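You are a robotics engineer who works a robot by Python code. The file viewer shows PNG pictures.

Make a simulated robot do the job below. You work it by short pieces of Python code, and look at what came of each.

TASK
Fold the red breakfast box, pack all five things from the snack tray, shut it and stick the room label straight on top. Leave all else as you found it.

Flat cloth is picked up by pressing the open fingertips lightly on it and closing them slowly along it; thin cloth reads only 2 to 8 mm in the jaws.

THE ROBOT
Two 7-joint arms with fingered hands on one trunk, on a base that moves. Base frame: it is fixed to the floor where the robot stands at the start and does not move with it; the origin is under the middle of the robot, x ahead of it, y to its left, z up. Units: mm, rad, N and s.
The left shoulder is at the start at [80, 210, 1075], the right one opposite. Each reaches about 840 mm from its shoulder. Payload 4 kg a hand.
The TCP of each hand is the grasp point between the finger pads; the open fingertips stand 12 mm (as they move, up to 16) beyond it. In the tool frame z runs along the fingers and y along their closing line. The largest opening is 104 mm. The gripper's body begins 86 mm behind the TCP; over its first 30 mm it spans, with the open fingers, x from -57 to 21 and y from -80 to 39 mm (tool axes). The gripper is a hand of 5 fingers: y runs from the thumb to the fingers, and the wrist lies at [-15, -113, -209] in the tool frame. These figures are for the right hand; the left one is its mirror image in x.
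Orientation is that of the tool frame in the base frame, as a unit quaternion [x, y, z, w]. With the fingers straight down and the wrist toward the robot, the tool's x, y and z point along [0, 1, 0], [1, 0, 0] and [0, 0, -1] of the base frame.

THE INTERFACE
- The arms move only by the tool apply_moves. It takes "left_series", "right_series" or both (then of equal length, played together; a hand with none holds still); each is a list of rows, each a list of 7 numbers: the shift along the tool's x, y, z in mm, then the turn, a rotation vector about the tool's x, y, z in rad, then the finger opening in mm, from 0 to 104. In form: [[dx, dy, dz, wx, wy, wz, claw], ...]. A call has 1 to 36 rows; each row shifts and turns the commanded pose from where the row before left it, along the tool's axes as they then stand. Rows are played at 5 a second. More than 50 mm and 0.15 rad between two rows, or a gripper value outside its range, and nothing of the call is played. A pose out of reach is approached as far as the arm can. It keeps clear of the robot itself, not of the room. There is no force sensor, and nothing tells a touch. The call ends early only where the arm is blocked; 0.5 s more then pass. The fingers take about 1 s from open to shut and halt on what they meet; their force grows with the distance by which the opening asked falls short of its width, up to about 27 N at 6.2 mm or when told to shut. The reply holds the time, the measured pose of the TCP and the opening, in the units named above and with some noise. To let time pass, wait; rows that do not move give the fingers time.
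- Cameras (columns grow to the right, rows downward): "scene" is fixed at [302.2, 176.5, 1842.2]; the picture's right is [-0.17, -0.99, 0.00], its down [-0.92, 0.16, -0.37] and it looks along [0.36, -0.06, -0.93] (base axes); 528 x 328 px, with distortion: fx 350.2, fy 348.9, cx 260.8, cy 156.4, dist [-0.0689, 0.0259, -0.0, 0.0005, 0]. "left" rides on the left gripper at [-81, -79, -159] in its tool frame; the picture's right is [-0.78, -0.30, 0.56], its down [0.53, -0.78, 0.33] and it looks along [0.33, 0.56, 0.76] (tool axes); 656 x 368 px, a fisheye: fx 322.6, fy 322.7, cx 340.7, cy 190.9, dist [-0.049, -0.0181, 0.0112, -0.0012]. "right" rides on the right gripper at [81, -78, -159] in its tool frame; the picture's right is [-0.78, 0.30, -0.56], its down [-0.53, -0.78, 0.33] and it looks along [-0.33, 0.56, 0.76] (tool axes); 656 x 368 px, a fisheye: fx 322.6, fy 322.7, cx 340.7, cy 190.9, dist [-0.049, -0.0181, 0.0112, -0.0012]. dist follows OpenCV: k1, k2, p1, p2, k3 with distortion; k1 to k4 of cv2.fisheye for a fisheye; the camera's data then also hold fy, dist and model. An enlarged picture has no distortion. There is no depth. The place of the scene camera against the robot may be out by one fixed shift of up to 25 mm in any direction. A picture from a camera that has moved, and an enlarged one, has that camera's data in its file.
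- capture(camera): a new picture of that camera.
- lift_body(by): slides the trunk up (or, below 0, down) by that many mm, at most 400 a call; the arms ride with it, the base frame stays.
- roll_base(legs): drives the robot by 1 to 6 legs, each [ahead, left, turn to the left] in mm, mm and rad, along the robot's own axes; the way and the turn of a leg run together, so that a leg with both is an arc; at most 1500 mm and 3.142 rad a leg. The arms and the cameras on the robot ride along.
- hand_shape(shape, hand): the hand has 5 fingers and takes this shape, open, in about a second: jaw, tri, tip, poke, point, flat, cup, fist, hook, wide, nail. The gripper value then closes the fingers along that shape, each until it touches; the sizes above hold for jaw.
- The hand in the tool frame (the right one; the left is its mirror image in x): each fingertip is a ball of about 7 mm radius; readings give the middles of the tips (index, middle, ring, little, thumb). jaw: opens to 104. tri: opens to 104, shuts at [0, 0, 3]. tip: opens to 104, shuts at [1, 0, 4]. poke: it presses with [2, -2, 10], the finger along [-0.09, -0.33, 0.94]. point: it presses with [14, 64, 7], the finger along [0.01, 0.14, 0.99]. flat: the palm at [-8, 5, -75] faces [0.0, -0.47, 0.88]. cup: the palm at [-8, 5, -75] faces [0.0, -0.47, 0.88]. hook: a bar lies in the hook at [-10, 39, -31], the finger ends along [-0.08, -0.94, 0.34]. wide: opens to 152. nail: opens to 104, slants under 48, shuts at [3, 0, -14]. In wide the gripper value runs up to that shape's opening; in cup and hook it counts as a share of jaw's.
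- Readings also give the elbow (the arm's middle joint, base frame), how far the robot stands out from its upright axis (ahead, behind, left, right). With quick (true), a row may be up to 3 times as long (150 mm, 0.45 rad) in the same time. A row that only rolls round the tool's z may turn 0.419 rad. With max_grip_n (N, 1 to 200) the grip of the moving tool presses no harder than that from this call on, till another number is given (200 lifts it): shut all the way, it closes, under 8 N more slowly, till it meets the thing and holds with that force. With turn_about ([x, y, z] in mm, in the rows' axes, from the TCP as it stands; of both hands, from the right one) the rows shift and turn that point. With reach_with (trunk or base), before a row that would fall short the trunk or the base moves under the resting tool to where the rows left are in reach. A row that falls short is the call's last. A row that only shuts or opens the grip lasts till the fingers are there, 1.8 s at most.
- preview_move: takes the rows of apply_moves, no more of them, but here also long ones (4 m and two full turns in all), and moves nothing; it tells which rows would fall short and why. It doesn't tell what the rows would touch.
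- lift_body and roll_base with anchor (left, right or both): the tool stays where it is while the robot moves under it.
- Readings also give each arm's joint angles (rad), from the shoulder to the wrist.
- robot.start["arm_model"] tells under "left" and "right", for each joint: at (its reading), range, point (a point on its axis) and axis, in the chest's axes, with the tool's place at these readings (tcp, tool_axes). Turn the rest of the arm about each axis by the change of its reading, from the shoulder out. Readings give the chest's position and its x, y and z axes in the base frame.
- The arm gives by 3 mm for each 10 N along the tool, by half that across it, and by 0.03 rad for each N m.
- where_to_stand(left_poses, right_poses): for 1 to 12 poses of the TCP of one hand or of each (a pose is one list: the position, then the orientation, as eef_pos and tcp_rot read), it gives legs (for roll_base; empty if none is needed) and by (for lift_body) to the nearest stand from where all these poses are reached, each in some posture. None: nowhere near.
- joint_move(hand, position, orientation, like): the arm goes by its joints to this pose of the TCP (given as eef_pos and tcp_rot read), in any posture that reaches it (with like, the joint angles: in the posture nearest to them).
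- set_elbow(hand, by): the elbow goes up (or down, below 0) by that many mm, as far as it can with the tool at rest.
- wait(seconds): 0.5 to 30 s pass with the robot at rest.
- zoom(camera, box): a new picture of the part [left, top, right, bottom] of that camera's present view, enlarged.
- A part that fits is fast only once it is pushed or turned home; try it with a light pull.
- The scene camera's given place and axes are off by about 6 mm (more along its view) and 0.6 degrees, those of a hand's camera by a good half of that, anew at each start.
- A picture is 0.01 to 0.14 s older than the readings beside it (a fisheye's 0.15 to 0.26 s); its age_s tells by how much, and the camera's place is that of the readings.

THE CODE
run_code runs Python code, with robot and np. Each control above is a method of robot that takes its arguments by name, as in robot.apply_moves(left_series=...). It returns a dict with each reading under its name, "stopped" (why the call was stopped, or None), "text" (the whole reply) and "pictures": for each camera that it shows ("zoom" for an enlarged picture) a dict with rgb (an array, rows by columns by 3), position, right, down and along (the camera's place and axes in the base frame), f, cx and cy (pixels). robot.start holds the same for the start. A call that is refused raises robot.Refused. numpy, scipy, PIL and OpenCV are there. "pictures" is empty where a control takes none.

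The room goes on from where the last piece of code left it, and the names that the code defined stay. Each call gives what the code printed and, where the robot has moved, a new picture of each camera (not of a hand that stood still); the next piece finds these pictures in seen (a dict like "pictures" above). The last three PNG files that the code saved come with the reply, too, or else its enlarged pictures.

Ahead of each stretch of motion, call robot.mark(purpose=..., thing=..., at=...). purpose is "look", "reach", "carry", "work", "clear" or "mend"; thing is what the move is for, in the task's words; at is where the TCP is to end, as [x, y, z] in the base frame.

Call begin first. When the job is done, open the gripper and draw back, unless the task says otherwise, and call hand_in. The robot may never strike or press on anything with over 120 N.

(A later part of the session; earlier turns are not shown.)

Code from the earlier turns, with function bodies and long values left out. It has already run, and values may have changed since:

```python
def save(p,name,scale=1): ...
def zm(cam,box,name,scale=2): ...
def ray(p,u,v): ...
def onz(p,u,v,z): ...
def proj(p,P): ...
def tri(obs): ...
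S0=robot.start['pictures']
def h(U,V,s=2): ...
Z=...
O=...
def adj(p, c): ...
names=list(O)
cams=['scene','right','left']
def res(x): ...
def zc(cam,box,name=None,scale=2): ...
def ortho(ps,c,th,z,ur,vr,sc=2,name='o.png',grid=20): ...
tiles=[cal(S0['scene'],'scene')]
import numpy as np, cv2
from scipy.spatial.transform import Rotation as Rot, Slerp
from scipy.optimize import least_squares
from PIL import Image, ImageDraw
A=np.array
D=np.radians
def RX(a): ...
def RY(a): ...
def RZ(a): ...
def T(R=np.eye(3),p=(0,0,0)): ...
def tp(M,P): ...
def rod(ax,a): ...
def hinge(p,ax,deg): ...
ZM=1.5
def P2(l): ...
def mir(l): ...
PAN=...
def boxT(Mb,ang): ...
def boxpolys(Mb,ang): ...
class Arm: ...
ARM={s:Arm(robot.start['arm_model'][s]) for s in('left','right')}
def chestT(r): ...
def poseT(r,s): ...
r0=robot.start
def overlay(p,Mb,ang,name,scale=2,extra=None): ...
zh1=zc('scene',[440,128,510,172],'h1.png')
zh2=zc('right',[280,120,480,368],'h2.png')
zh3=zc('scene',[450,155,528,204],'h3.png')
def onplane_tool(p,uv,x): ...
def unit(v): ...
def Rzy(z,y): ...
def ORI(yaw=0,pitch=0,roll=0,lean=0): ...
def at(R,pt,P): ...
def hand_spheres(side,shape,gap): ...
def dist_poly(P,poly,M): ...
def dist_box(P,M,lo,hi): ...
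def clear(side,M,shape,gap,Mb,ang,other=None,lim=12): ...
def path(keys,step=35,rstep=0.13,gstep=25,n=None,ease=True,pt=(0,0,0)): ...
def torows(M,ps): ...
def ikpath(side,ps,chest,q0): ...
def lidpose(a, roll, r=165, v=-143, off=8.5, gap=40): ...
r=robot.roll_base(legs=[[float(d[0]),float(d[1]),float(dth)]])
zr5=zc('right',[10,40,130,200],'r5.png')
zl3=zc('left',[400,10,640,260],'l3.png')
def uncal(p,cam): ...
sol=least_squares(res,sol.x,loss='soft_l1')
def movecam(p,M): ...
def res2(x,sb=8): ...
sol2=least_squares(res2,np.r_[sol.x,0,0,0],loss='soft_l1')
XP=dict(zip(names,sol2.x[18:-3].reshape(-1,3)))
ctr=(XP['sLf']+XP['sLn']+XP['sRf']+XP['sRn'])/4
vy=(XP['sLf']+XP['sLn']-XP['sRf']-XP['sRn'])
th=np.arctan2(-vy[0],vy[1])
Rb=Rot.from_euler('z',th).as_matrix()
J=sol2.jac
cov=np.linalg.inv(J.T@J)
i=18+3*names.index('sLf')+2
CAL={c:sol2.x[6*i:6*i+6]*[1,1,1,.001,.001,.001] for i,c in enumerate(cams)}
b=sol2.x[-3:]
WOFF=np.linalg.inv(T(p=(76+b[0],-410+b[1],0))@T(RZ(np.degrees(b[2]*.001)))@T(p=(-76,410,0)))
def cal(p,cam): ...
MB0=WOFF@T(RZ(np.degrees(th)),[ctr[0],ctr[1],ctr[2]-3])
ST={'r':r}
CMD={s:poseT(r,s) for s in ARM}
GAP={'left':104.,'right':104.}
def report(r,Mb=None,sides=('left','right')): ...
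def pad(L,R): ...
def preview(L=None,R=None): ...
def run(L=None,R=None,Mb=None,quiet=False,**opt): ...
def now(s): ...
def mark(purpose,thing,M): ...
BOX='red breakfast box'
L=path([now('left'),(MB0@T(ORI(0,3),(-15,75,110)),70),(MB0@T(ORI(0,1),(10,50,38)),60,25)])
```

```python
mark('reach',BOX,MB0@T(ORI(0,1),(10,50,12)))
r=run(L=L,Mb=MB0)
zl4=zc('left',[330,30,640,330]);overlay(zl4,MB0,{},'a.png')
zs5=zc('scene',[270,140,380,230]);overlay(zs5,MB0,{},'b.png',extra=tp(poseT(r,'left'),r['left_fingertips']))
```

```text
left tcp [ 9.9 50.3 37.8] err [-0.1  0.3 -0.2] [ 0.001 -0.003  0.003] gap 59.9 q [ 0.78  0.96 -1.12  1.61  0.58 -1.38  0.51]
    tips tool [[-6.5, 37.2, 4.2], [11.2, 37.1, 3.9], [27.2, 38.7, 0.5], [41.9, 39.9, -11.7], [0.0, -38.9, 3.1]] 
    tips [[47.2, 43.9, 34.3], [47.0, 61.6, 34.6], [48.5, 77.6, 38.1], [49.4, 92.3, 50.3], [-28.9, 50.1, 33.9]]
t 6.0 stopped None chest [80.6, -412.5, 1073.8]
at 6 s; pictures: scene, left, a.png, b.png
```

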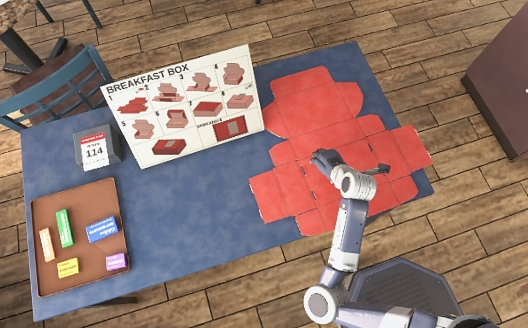

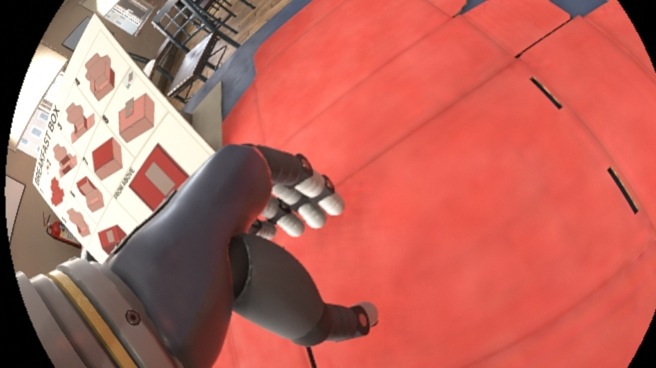

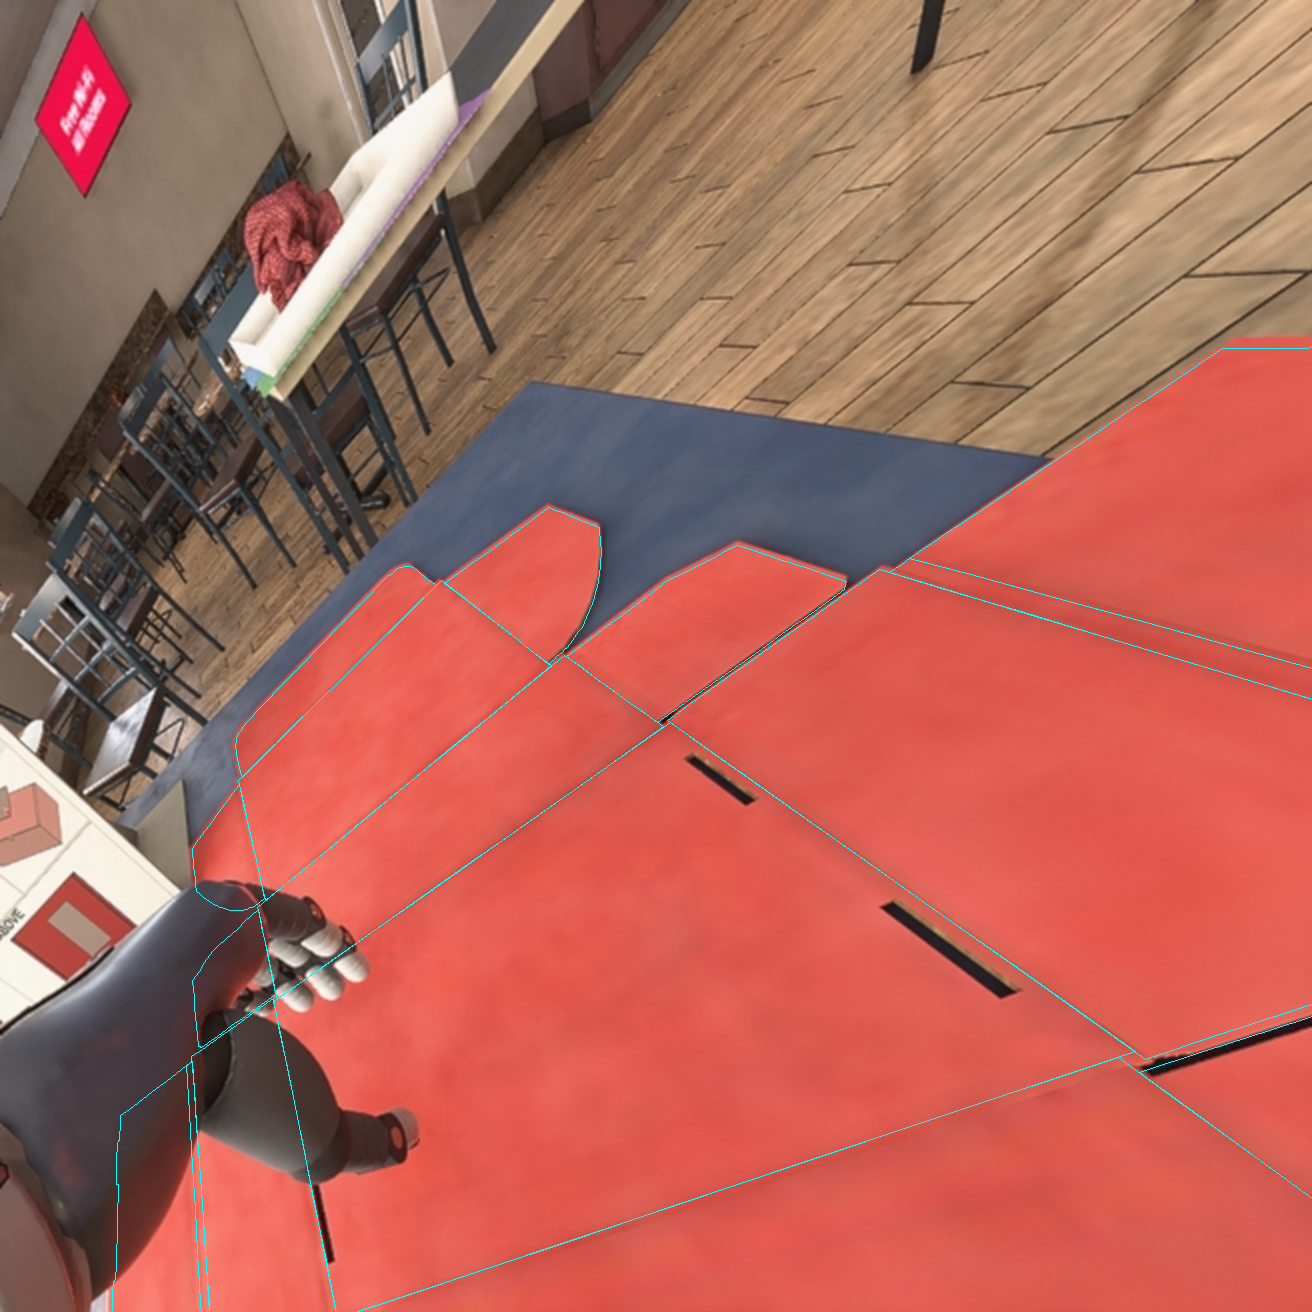

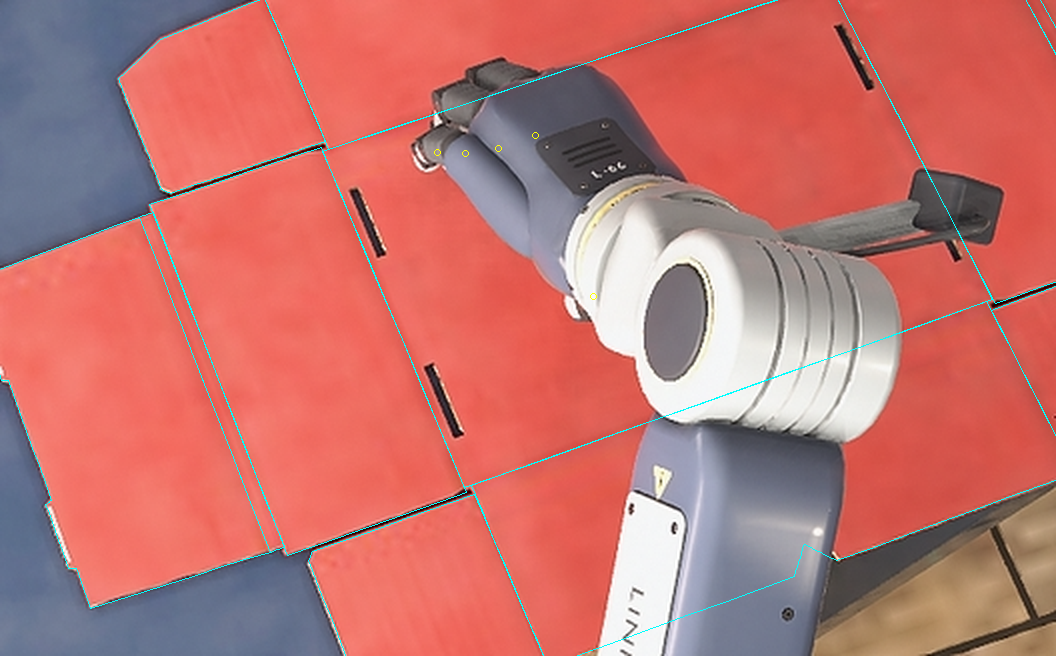

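```python
tl_=tp(poseT(r,'left'),r['left_fingertips'])
def circles(p,P,name,scale=2,rad=7.2):
    im=Image.fromarray(np.asarray(p['rgb']).astype(np.uint8));im=im.resize((im.width*scale,im.height*scale),Image.LANCZOS);d=ImageDraw.Draw(im)
    for X in P:
        v=unit(X-p['position']);a=unit(np.cross(v,[.3,.2,1]));b=np.cross(v,a);t=np.linspace(0,2*np.pi,30)[:,None]
        d.line([tuple(x) for x in (proj(p,X+rad*(np.cos(t)*a+np.sin(t)*b))+.5)*scale-.5],fill='yellow')
    im.save(name)
zl5=zc('left',[240,160,420,340]);circles(zl5,tl_,'a.png')
zs6=zc('scene',[300,148,355,188]);circles(zs6,tl_,'b.png')
zr6=zc('right',[0,60,130,220]);circles(zr6,tl_,'c.png')
```

```text
at 6 s; pictures: a.png, b.png, c.png
```

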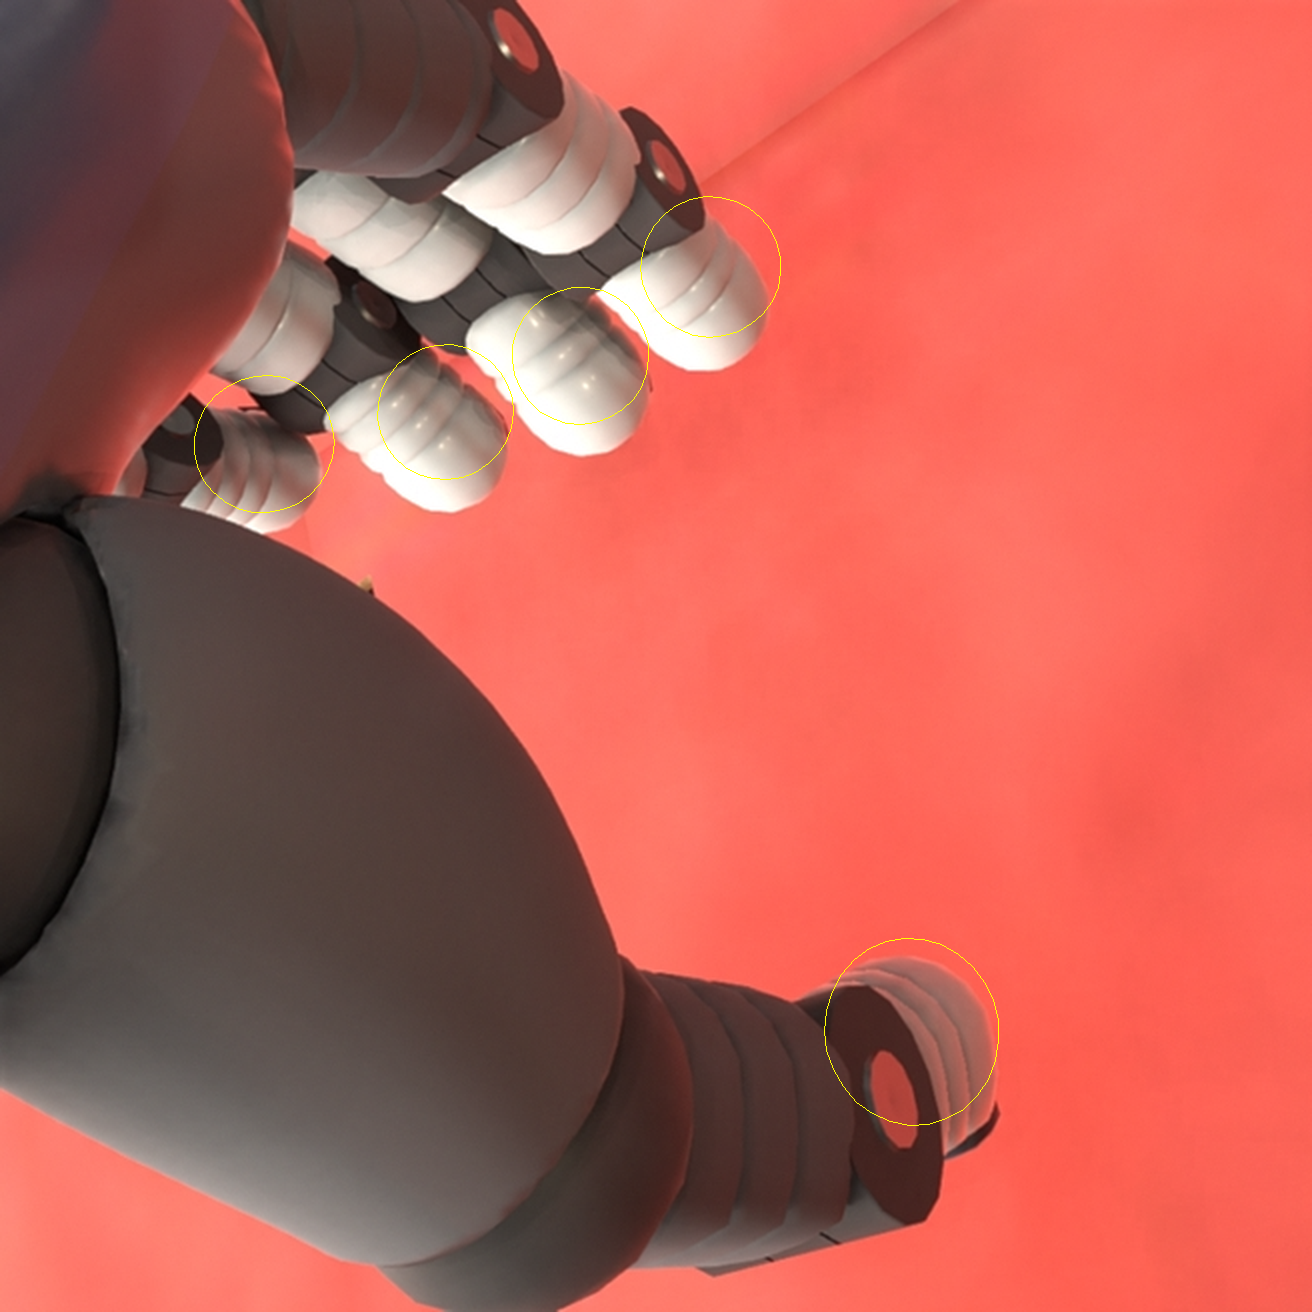

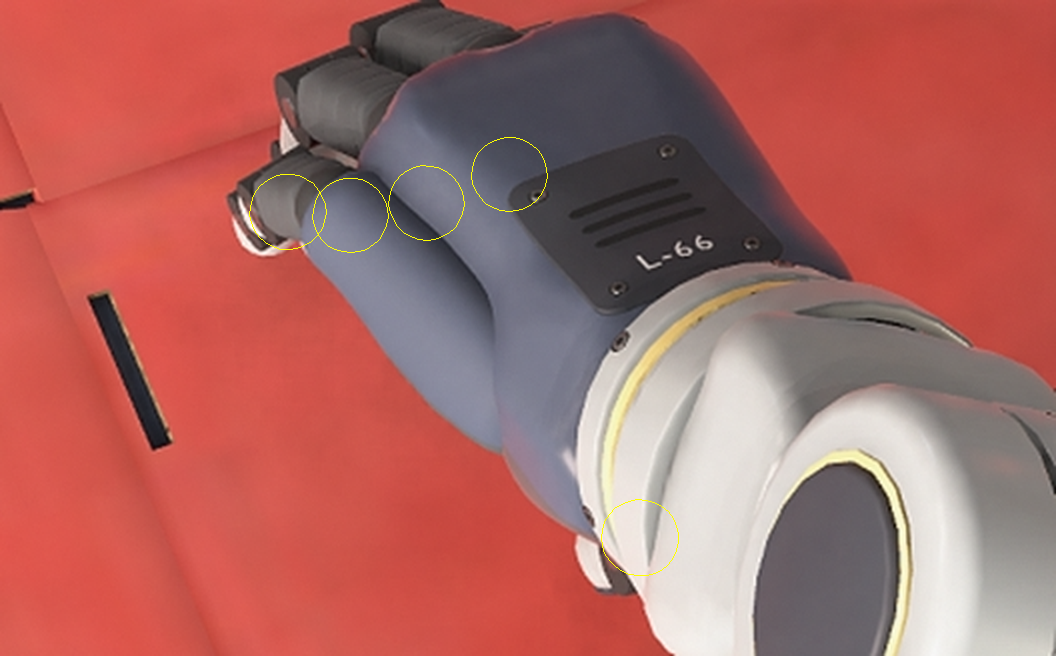

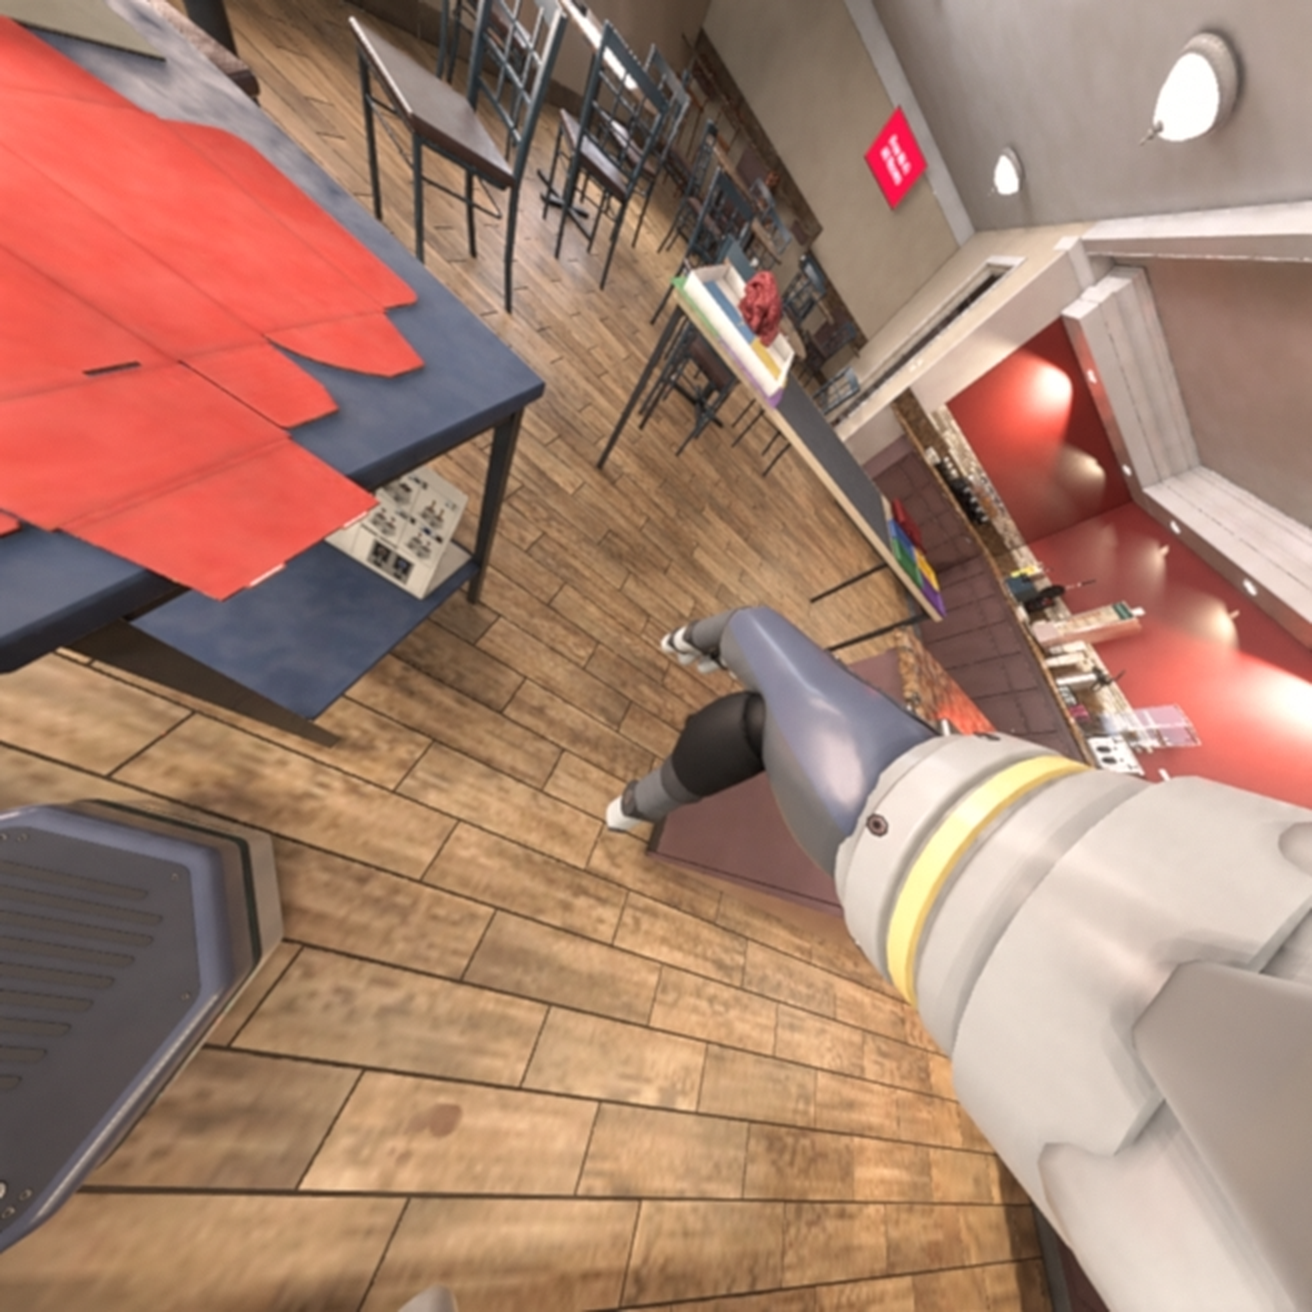

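```python
def uncal2(p,cam,C,W=None):
    if W is not None: p=movecam(p,np.linalg.inv(W))
    M2=A([p['right'],p['down'],p['along']]).T;M=M2@Rot.from_rotvec(C[3:]).as_matrix().T
    q=dict(p);q['position']=A(p['position'])-M@C[:3];q['right'],q['down'],q['along']=M.T;return q
def rawlike(p,ref):
    q=dict(p)
    for k in('position','right','down','along'): q[k]=A(ref[k],float)
    return q
Z['l4']=(uncal2(zl4,'left',CAL['left']),'left');Z['l5']=(uncal2(zl5,'left',CAL['left']),'left')
Z['s6']=(rawlike(zs6,S0['scene']),'scene');Z['h1']=(rawlike(zh1,S0['scene']),'scene');Z['h3']=(rawlike(zh3,S0['scene']),'scene');Z['h2']=(rawlike(zh2,S0['right']),'right')
for n,uv in dict(sRf=(720,779),sRn=(950,950),NR=(1142,1072),FR=(660,722),eRb1=(738,543),eRb2=(664,579),dR1=(548,505),dR2=(600,523),lidFR=(440,580),oRf=(880,568),tblFR=(530,381)).items(): O[n]['l4']=uv
tr0=tp(poseT(r0,'right'),r0['right_fingertips'])
TIP=[('l5',tl_[0],(699,301),1),('l5',tl_[1],(580,387),1),('l5',tl_[2],(441,446),1),('l5',tl_[3],(256,467),1),('l5',tl_[4],(910,1051),1),
('s6',tl_[3],(268,219),1),('s6',tl_[4],(612,553),1),('h2',tr0[0],(497,287),0),('h2',tr0[1],(572,340),0),('h2',tr0[2],(660,385),0),('h2',tr0[4],(262,1075),0),('h1',tr0[0],(146,302),0),('h3',tr0[4],(247,433),0)]
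def res3(x,sb=5,show=False):
    b=x[-3:];x=x[:-3]
    Mb=T(p=(76+b[0],-410+b[1],0))@T(RZ(np.degrees(b[2]*.001)))@T(p=(-76,410,0))
    C={c:x[6*i:6*i+6]*[1,1,1,.001,.001,.001] for i,c in enumerate(cams)};X=x[18:].reshape(-1,3);r=[]
    PZ={z:adj(movecam(Z[z][0],Mb) if z in('r5','l3','l4','l5') else Z[z][0],C[Z[z][1]]) for z in Z}
    for n,P in zip(names,X):
        for z,uv in O[n].items():
            r+=list((proj(PZ[z],P)[0]-h(*uv))/(0.7 if z[0]=='s' else 1.0))
    for z,P,uv,st in TIP:
        P=tp(Mb,P) if st else P;p=PZ[z];e=(proj(p,P)[0]-h(*uv))/p['f']*((P-p['position'])@p['along'])
        r+=list(e/1.0)
        if show: print(z,e.round(1))
    r+=list(x[:3]/14)+list(x[3:6]/7)+list(x[6:9]/2.5)+list(x[9:12]/4)+list(x[12:15]/2.5)+list(x[15:18]/4)+list(b/sb)
    zz=[X[names.index(n),2] for n in('sLf','sLn','sRf','sRn','FL','NL','NR','FR')]
    r+=list((np.array(zz)-np.mean(zz))/0.3)
    return np.array(r)
sol3=least_squares(res3,sol2.x,loss='soft_l1');res3(sol3.x,show=True)
print(sol3.x[:18].reshape(3,6).round(1),sol3.x[-3:],np.sqrt(np.mean(sol3.fun**2)))
XP=dict(zip(names,sol3.x[18:-3].reshape(-1,3)))
ctr=(XP['sLf']+XP['sLn']+XP['sRf']+XP['sRn'])/4
vy=(XP['sLf']+XP['sLn']-XP['sRf']-XP['sRn']);th=np.arctan2(-vy[0],vy[1]);print(ctr,np.degrees(th))
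Rb=Rot.from_euler('z',th).as_matrix()
for n in ('sLf','iRf','iRn','oRf','dR1','lidFR','tblFR','tblNR','cardBR','iLf'): print(n,XP[n].round(1),(Rb.T@(XP[n]-ctr)).round(1))
```

```text
l5 [ 0.4 -0.1]
l5 [-0.6  0. ]
l5 [ 0.  -0.4]
l5 [0.6 0.8]
l5 [-0.8  0.9]
s6 [-0.5  0.1]
s6 [ 1.3 -1.1]
h2 [ 0.  -0.1]
h2 [-0.3 -0.3]
h2 [-0.4  0.2]
h2 [-0.1 -0.6]
h1 [1.4 0.3]
h3 [ 0.1 -0.7]
[[-2.2  7.   6.2  2.1 10.7  4.4]
 [-0.1 -2.2 -3.1 -0.2 -6.2 -4.3]
 [ 1.5 -3.9 -0.5 -3.4  1.2  3.5]] [ 1.35691381 -3.70595456  2.71047698] 0.6518086450321755
[ 612.79480002 -153.06296306  781.16782258] 9.270523606356118
sLf [636.2 -28.  781.1] [ 4.330e+01  1.196e+02 -1.000e-01]
iRf [ 734.3 -430.1  781.2] [  75.3 -293.     0. ]
iRn [ 586.8 -454.1  781.2] [ -74.2 -292.9    0. ]
oRf [ 728.9 -344.4  780.5] [  83.7 -207.5   -0.7]
dR1 [ 929.3 -290.1  781.2] [ 290.2 -186.2   -0. ]
lidFR [ 949.8 -213.8  780.3] [ 322.8 -114.2   -0.9]
tblFR [1111.5 -341.6  777.8] [ 461.9 -266.4   -3.4]
tblNR [ 492.2 -425.1  777.4] [-162.8 -249.    -3.7]
cardBR [800.4  67.2 781.6] [220.6 187.2   0.4]
iLf [641.3 148.4 779.1] [ 76.7 292.9  -2. ]
at 6 s; pictures: none, as the robot has not moved
```

```python
L=path([now('left'),(T(p=(0,0,-23))@CMD['left'],60)],step=8)
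r=run(L=L,Mb=MB0);print(r['left_eef_pos'],CMD['left'][:3,3])
```

```text
left tcp [10.3 47.  21.7] err [ 0.3 -3.   6.7] [0.    0.002 0.002] gap 60.1 q [ 0.79  0.93 -1.15  1.59  0.56 -1.34  0.51]
    tips tool [[-6.5, 37.2, 4.2], [11.2, 37.1, 3.9], [27.2, 38.7, 0.5], [41.9, 39.9, -11.7], [0.0, -38.9, 3.1]] 
    tips [[47.5, 40.6, 18.1], [47.4, 58.3, 18.4], [48.9, 74.3, 21.8], [49.9, 89.0, 34.0], [-28.6, 46.9, 18.0]]
t 7.3 stopped None chest [78.7, -413.5, 1076.6]
[615.7, -100.4, 794.7] [614.95889581 -97.45762796 788.01146801]
at 7 s; pictures: scene, left
```

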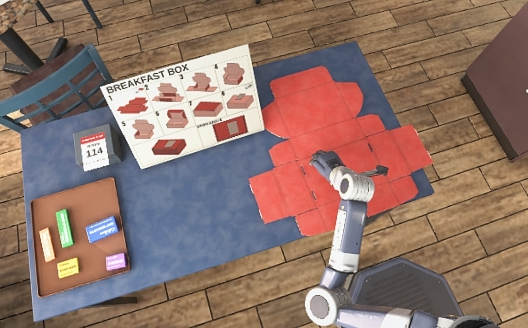

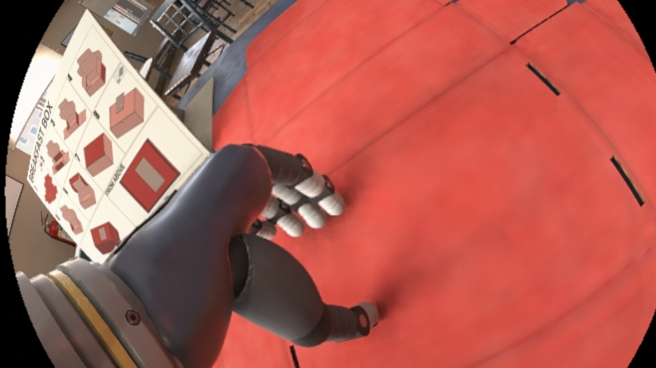

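```python
def res4(x):
    X=x[18:-3].reshape(-1,3);zz=np.mean([X[names.index(n),2] for n in('sLf','sLn','sRf','sRn','FL','NL','NR','FR')])
    return np.r_[res3(x),(zz-783)/.5]
sol4=least_squares(res4,sol3.x,loss='soft_l1')
print(sol4.x[:18].reshape(3,6).round(1),sol4.x[-3:],np.sqrt(np.mean(sol4.fun**2)))
CAL={c:sol4.x[6*i:6*i+6]*[1,1,1,.001,.001,.001] for i,c in enumerate(cams)}
b=sol4.x[-3:];WOFF=np.linalg.inv(T(p=(76+b[0],-410+b[1],0))@T(RZ(np.degrees(b[2]*.001)))@T(p=(-76,410,0)))
XP=dict(zip(names,tp(WOFF,sol4.x[18:-3].reshape(-1,3))))
ctr=(XP['sLf']+XP['sLn']+XP['sRf']+XP['sRn'])/4
vy=(XP['sLf']+XP['sLn']-XP['sRf']-XP['sRn']);th=np.arctan2(-vy[0],vy[1]);print(ctr,np.degrees(th))
MB0=T(RZ(np.degrees(th)),[ctr[0],ctr[1],780])
for n in names: print(n,XP[n].round(1),tp(np.linalg.inv(MB0),XP[n]).round(1))
tiles=[cal(rawlike(p,S0['scene']),'scene') for p in tiles]
_=ortho(tiles,ctr,th,783,(-180,120),(-310,20),4,'o1.png',grid=10)
_=ortho(tiles,ctr,th,783,(120,420),(-310,20),4,'o2.png',grid=10)
```

```text
[[-2.9  6.7  6.4  1.5 11.4  4.2]
 [-0.  -2.4 -4.1  0.1 -6.8 -4.2]
 [ 1.4 -4.  -1.4 -3.   1.2  3.4]] [ 1.26545742 -3.33248783  3.02595879] 0.6576520663635145
[ 611.52754049 -150.97710468  782.77301143] 9.087722715789438
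sLf [635.3 -26.2 782.7] [ 43.2 119.5   2.7]
sLn [550.  -39.8 782.7] [-43.2 119.5   2.7]
sRf [ 672.9 -262.   782.9] [  43.1 -119.3    2.9]
sRn [ 587.9 -276.   782.9] [ -43.1 -119.7    2.9]
eLb1 [722.5  69.6 782.3] [144.4 200.3   2.3]
eLb2 [737.9  48.  784. ] [156.2 176.5   4. ]
eRb1 [ 785.7 -325.6  783.3] [ 144.4 -199.9    3.3]
eRb2 [ 793.9 -298.5  783.3] [ 156.8 -174.5    3.3]
dR1 [ 927.  -288.8  782.8] [ 289.7 -185.9    2.8]
dR2 [ 870.4 -298.2  782.9] [ 232.4 -186.2    2.9]
lidFR [ 947.7 -212.6  781.9] [ 322.2 -114.     1.9]
lidFL [911.2  14.1 781.4] [322.  115.7   1.4]
cardBR [799.4  68.5 783.2] [220.2 187.    3.2]
labTR [847.1 571.5 854.6] [346.8 676.2  74.6]
labTL [838.5 646.5 854.8] [350.  751.6  74.8]
dispTFR [874.5 554.9 852.9] [371.2 655.4  72.9]
dispBNR [768.1 540.7 784.9] [263.8 658.3   4.9]
oLf [660.8  67.6 781.4] [ 83.2 208.1   1.4]
oLn [497.3  41.1 781.2] [-82.5 207.7   1.2]
oRf [ 726.8 -342.3  782. ] [  83.6 -207.2    2. ]
oRn [ 563.9 -368.9  782.6] [ -81.4 -207.7    2.6]
iRf [ 732.  -428.   782.7] [  75.2 -292.6    2.7]
iRn [ 584.7 -451.5  782.6] [ -74.  -292.5    2.6]
iLf [640.9 150.  780.6] [ 76.5 292.5   0.6]
iLn [491.4 125.1 779.1] [-75.  291.6  -0.9]
eRf1 [ 501.8 -371.6  782.4] [-143.2 -200.5    2.4]
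eRf2 [ 485.  -348.2  785.8] [-156.1 -174.7    5.8]
fR [ 472.  -298.4  782.6] [-161.  -123.6    2.6]
eLf1 [437.1  25.1 784.1] [-144.4  201.4    4.1]
eLf0 [493.5  31.9 782.2] [-87.7 199.3   2.2]
tblFR [1108.7 -340.7  779.5] [ 460.9 -265.8   -0.5]
tblNR [ 490.3 -422.1  779.3] [-162.5 -248.6   -0.7]
FL [674.2 -14.9 782.6] [ 83.4 124.5   2.6]
NL [510.1 -41.6 782.4] [-82.9 124.    2.4]
NR [ 549.3 -286.   782.8] [ -82.8 -123.5    2.8]
FR [ 713.8 -259.8  782.8] [  83.8 -123.6    2.8]
at 7 s; pictures: o1.png, o2.png
```

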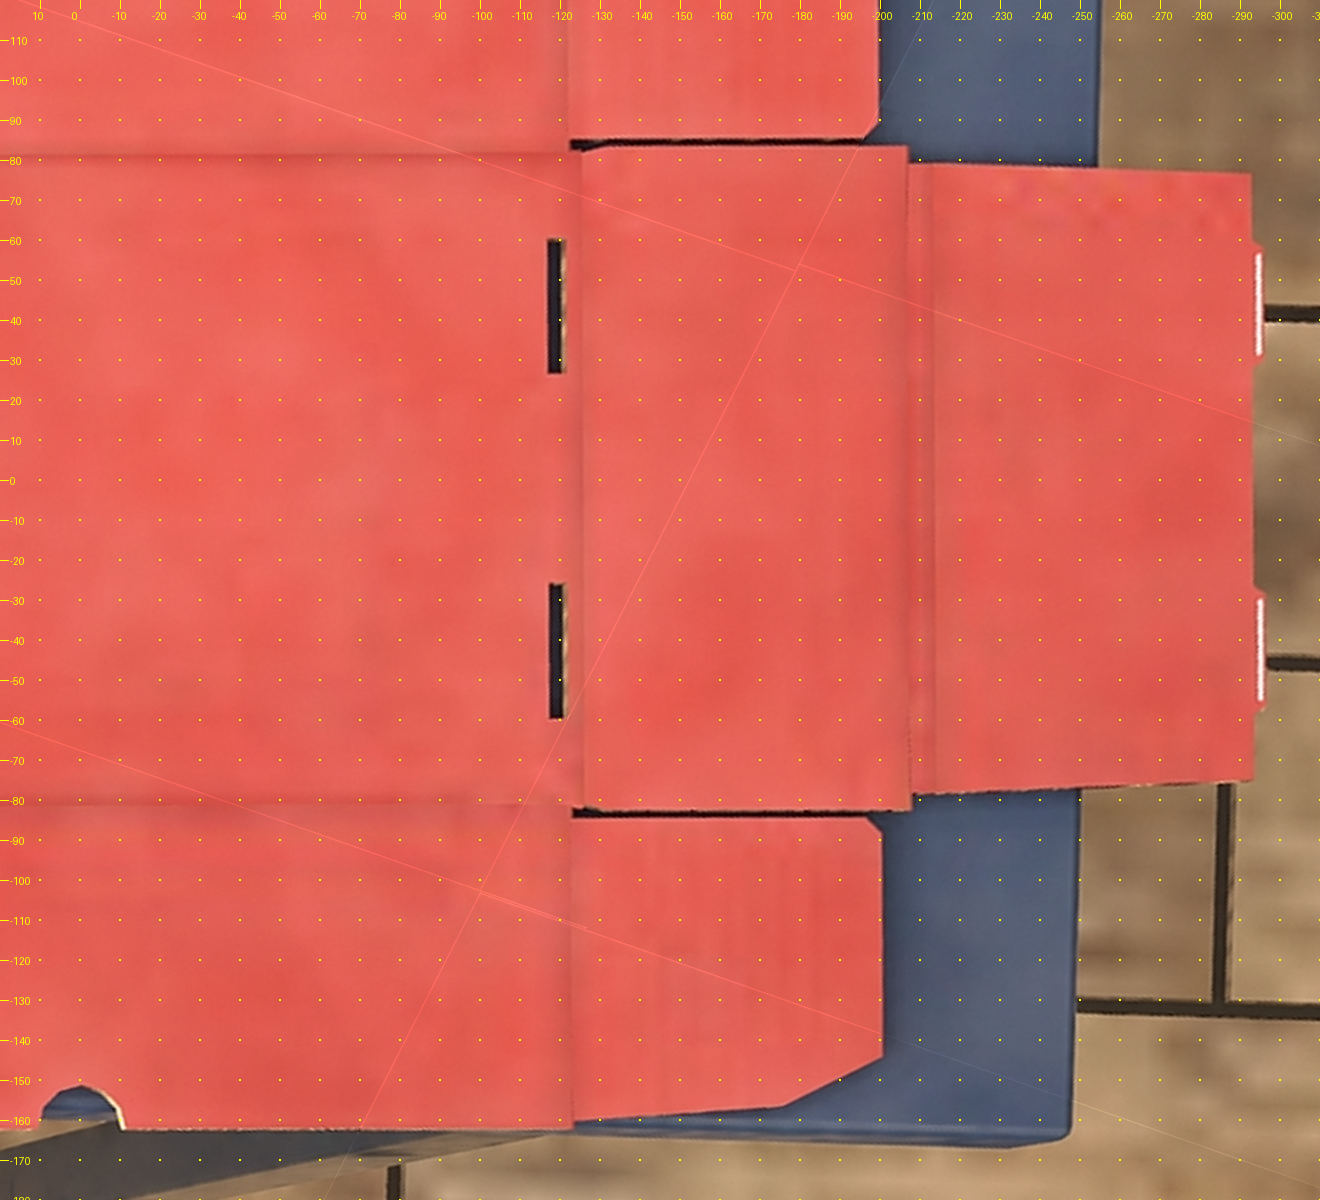

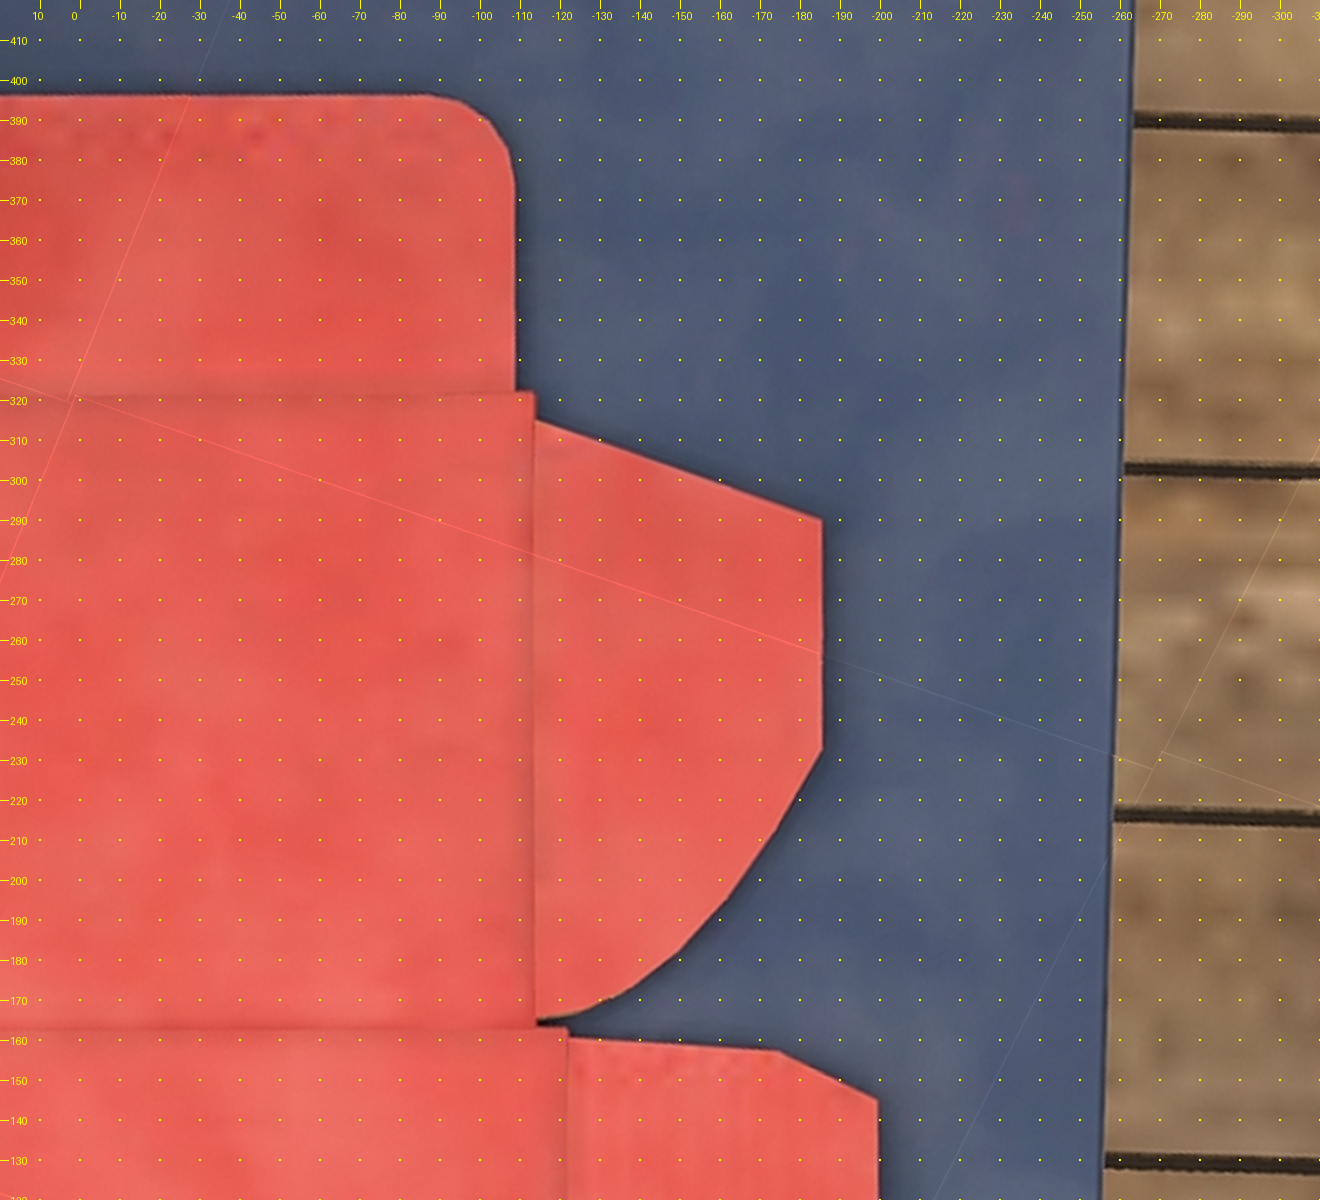

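```python
KS=0.989
PAN={k:(a,None if b is None else tuple(A(b)*KS),c,[(x*KS,y*KS) for x,y in d]) for k,(a,b,c,d) in PAN.items()}
HU=81.1;HV=125.6
MT=MB0@T(RZ(-1.5),(-163.5,-249,0));cardM=MB0@T(RZ(-.4),(220.2,187,0))
OBST={'table':(MT,(0,0,-30),(624,1250,0)),'leg':(MT,(15,15,-780),(75,75,-30)),
      'card':(cardM@T(RY(29.5)),(-3,0,0),(3,428,303)),'cardfoot':(cardM,(0,0,0),(150,428,4))}
MB1=MB0@T(p=(-108,-129,0))
def itip(gap): return A((6,7+51*gap/104,4))
def lidpose(a,roll,r=150,v=-143,off=8.5,gap=40,yaw=0,tilt=0):
    P=A([HU+r*np.cos(D(a))+off*np.sin(D(a)),v,ZM+r*np.sin(D(a))-off*np.cos(D(a))])
    return at(RZ(-yaw)@RX(-tilt)@Rzy((0,1,0),(np.sin(D(roll)),0,-np.cos(D(roll)))),itip(gap),P)
HOLD1=T(ORI(0,18),(5,50,13))
qq=r['right_joint angles']
for a,roll,gap,yaw,v,off in [(0,45,75,12,-215,20),(0,45,70,12,-143,20),(0,45,55,12,-143,8.5),(10,48,45,10,-141,8.5),(20,52,40,6,-135,8.5),(45,62,40,0,-130,8.5),(70,78,40,0,-130,8.5),(90,90,40,0,-130,8.5),(105,100,40,0,-130,8.5),(120,110,40,0,-130,8.5)]:
    M=MB1@lidpose(a,roll,gap=gap,yaw=yaw,v=v,off=off)
    qq,e,er=ARM['right'].ik(np.linalg.inv(chestT(r))@M,qq)
    print(a,qq.round(2),round(e,1),clear('right',M,'jaw',gap,MB1,{'B':a},lim=8),'| L',clear('left',MB1@HOLD1,'jaw',4,MB1,{'B':a},lim=10) if a>80 else '')
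```

```text
0 [ 0.26  0.66  0.11  0.95  1.03 -1.27  0.86] 0.0 [] | L 
0 [ 0.13  0.6   0.06  1.03  1.01 -1.13  0.97] 0.0 [('dR', 'i0', 6.0), ('table', 'mtip', 6.2)] | L 
0 [ 0.15  0.62  0.02  1.02  1.03 -1.13  0.99] 0.0 [('dR', 'i1', -2.1), ('table', 'mtip', 6.2)] | L 
10 [ 0.18  0.65 -0.02  1.03  1.06 -1.14  0.96] 0.0 [('dR', 'i0', -1.7), ('table', 'mtip', 6.2)] | L 
20 [ 0.21  0.68 -0.07  1.03  1.13 -1.18  0.9 ] 0.0 [('dR', 'i0', -1.0)] | L 
45 [ 0.29  0.66 -0.15  1.2   1.25 -1.24  0.82] 0.0 [('dR', 'i0', -0.5)] | L 
70 [ 0.36  0.47 -0.17  1.48  1.35 -1.19  0.63] 0.0 [('dR', 'i0', -0.4)] | L 
90 [ 0.4   0.3  -0.17  1.64  1.46 -1.17  0.4 ] 0.0 [('dR', 'i0', -0.3)] | L [('base', 'ttip', -3.2), ('table', 'ttip', -0.2)]
105 [ 0.43  0.16 -0.15  1.7   1.59 -1.18  0.14] 0.0 [('dR', 'l2', -3.2)] | L [('base', 'ttip', -3.2), ('table', 'ttip', -0.2)]
120 [ 0.44  0.04 -0.13  1.71  1.74 -1.24 -0.17] 0.0 [('lid', 'mtip', 7.7), ('dR', 'l2', -7.5)] | L [('base', 'ttip', -3.2), ('B', 'm0', 5.9), ('lid', 'm0', 0.6), ('table', 'ttip', -0.2)]
at 7 s; pictures: none, as the robot has not moved
```

```python
M0=CMD['left'];up=T(p=(0,0,3.0))
sh=MB0[:3,:3]@A([-108,-129,0.])
M1=T(p=(0,3.0*0,0))@up@M0
L=path([now('left'),(T(p=sh*.05)@M1,60),(T(p=sh)@M1,60)],step=11)
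pre=MB1@lidpose(0,45,gap=75,yaw=12,v=-235,off=20)
R=path([now('right'),(pre,75)],n=len(L))
for M,g in R[::3]: print(clear('right',M,'jaw',g,MB1,{},lim=25),end=' ')
preview(L=L,R=R)
```

```text
[] [] [] [] [] [] 17 rows: every row is in reach
left fingertips at the last pose, as now bent (base frame): [[567.0, -244.0, 789.0], [564.0, -227.0, 789.0], [563.0, -211.0, 793.0], [562.0, -196.0, 805.0], [492.0, -250.0, 789.0]]
right fingertips at the last pose, as now bent (base frame): [[799.0, -494.0, 752.0], [788.0, -492.0, 739.0], [776.0, -496.0, 727.0], [763.0, -514.0, 718.0], [712.0, -491.0, 830.0]]
at 7 s; pictures: scene
```

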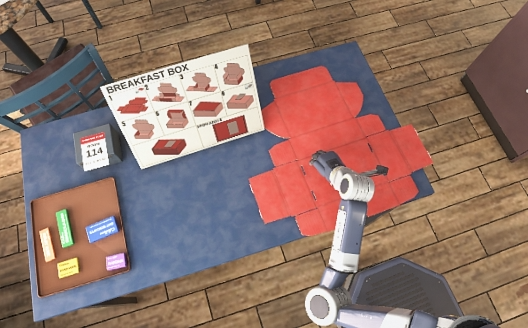

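```python
bad=[]
for (Ml,_),(M,g) in zip(L,R):
    d=Ml[:3,3]-M1[:3,3];d[2]=0
    bad+=clear('right',M,'jaw',g,T(p=d)@MB0,{},lim=20)
print(bad)
if not bad:
    mark('work',BOX,L[-1][0])
    r=run(L=L,R=R,Mb=MB1)
    zs=zc('scene',[270,90,500,290]);overlay(zs,MB1,{},'a.png')
```

```text
[]
left tcp [12.5 51.  13.8] err [ 0.6 -1.3  2.8] [0.004 0.    0.001] gap 62.2 q [ 0.61  0.79 -1.3   1.95  0.29 -1.65  0.9 ]
    tips tool [[-6.5, 37.2, 4.2], [11.2, 37.1, 3.9], [27.2, 38.7, 0.5], [41.9, 39.9, -11.7], [1.1, -38.6, 3.4]] 
    tips [[49.7, 44.6, 10.2], [49.6, 62.3, 10.6], [51.1, 78.3, 14.1], [52.0, 92.9, 26.4], [-26.1, 52.0, 9.7]]
right tcp [ 194.7 -232.     8.3] err [-1.1 -0.4  0.1] [ 0.002  0.005 -0.004] gap 74.7 q [ 0.43  0.67 -0.14  0.95  1.17 -1.24  0.89]
    tips tool [[5.7, 45.9, 4.1], [-10.4, 43.9, 3.4], [-27.0, 44.7, 0.3], [-41.7, 44.9, -12.8], [0.0, -44.6, 3.2]] 
    tips [[231.1, -235.6, -20.3], [218.4, -233.6, -30.2], [206.8, -234.2, -42.5], [194.0, -244.8, -53.0], [164.8, -222.2, 40.0]]
t 11.8 stopped None chest [78.3, -412.0, 1074.8]
at 12 s; pictures: scene, right, left, a.png
```

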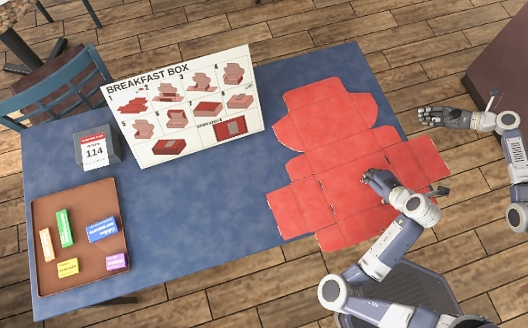

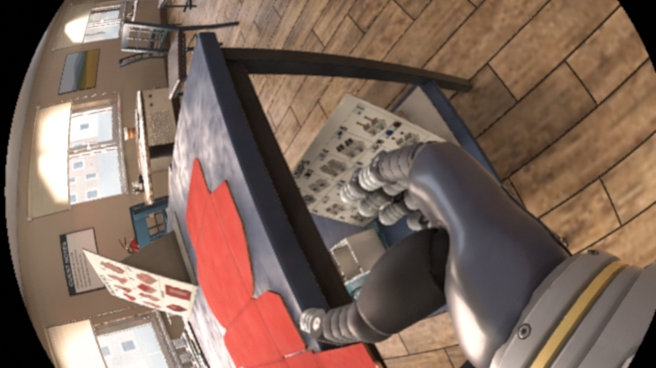

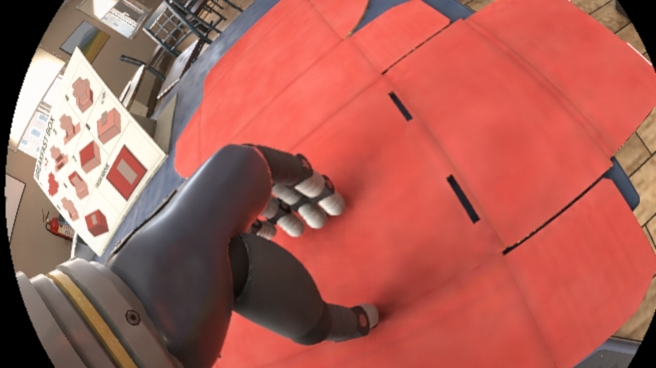

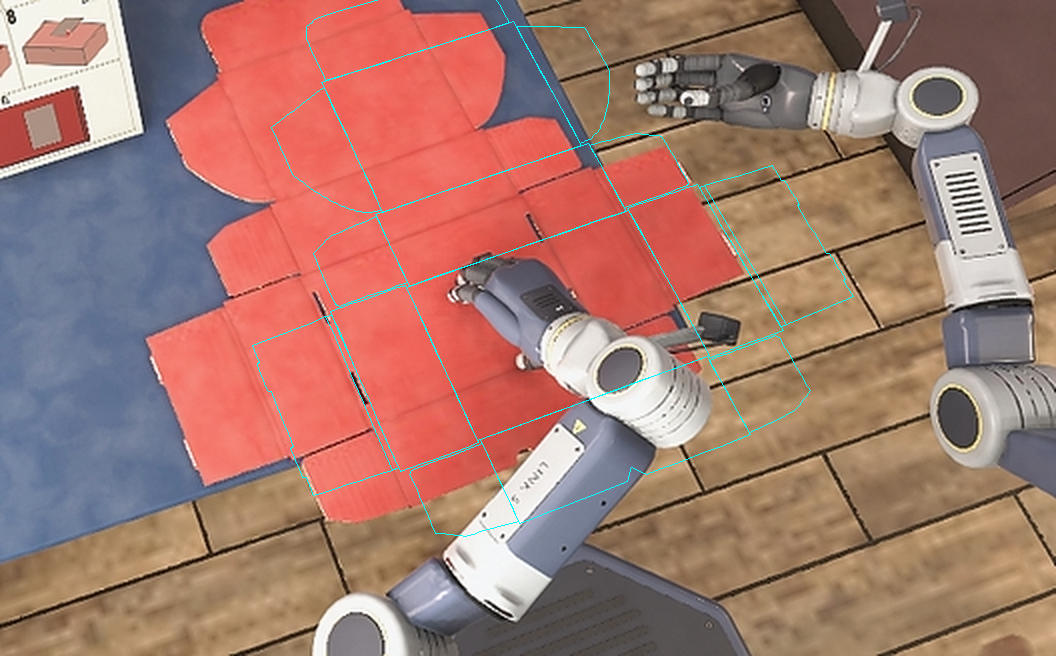

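```python
def fit(obs,Mb,ang,free=(),pose=True,full=False,s=2):
    def mk(x):
        M=Mb@T(RZ(x[2]),(x[0],x[1],0)) if pose else Mb
        if full: M=M@T(RX(x[-1])@RY(x[-2]),(0,0,x[-3]))
        return M,{**ang,**dict(zip(free,x[3:3+len(free)]))}
    def f(x):
        M,a=mk(x);Ts=boxT(M,a);o=[]
        for p,k,pt,uv in obs:
            P=tp(Ts[k],(pt[0],pt[1],pt[2] if len(pt)>2 else 3));o+=list((proj(p,P)[0]-h(*uv,s))/p['f']*np.linalg.norm(P-p['position']))
        return np.r_[o,1e-3*(x-x0)]
    x0=np.r_[0,0,0,[ang.get(k,0) for k in free],[0,0,0] if full else []];so=least_squares(f,x0,loss='soft_l1')
    print('fit',so.x[:3].round(1),dict(zip(free,so.x[3:].round(1))),so.x[-3:].round(1) if full else '','res',so.fun[:2*len(obs)].round(1).tolist());return mk(so.x)
MB,_=fit([(zs,'iL',(76,292.7),(146,338)),(zs,'iL',(-76,292.7),(204,485)),(zs,'base',(43.2,119.4),(322,307)),(zs,'base',(-43.2,119.4),(360,389)),(zs,'base',(43.2,-119.4),(535,227)),(zs,'eBR',(144.4,-200),(563,121)),(zs,'dL',(289.8,186),(166,121))],MB1,{})
print('table corner in box',tp(np.linalg.inv(MB),MT[:3,3]).round(1),'left tcp',tp(np.linalg.inv(MB),r['left_eef_pos']).round(1))
za=zc('right',[170,130,400,368]);overlay(za,MB,{},'a.png')
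zb=zc('left',[400,0,656,368]);overlay(zb,MB,{},'b.png')
zs=zc('scene',[255,70,465,260]);overlay(zs,MB,{},'c.png')
```

```text
fit [48.3 94.   1.3] {}  res [0.3, -0.3, 0.9, 0.9, -0.3, 0.9, -1.2, -0.4, 0.3, 1.9, -7.0, -0.8, 1.9, -1.6]
table corner in box [-108.6 -211.6    0. ] left tcp [-36.8 -42.2  13.8]
at 12 s; pictures: a.png, b.png, c.png
```

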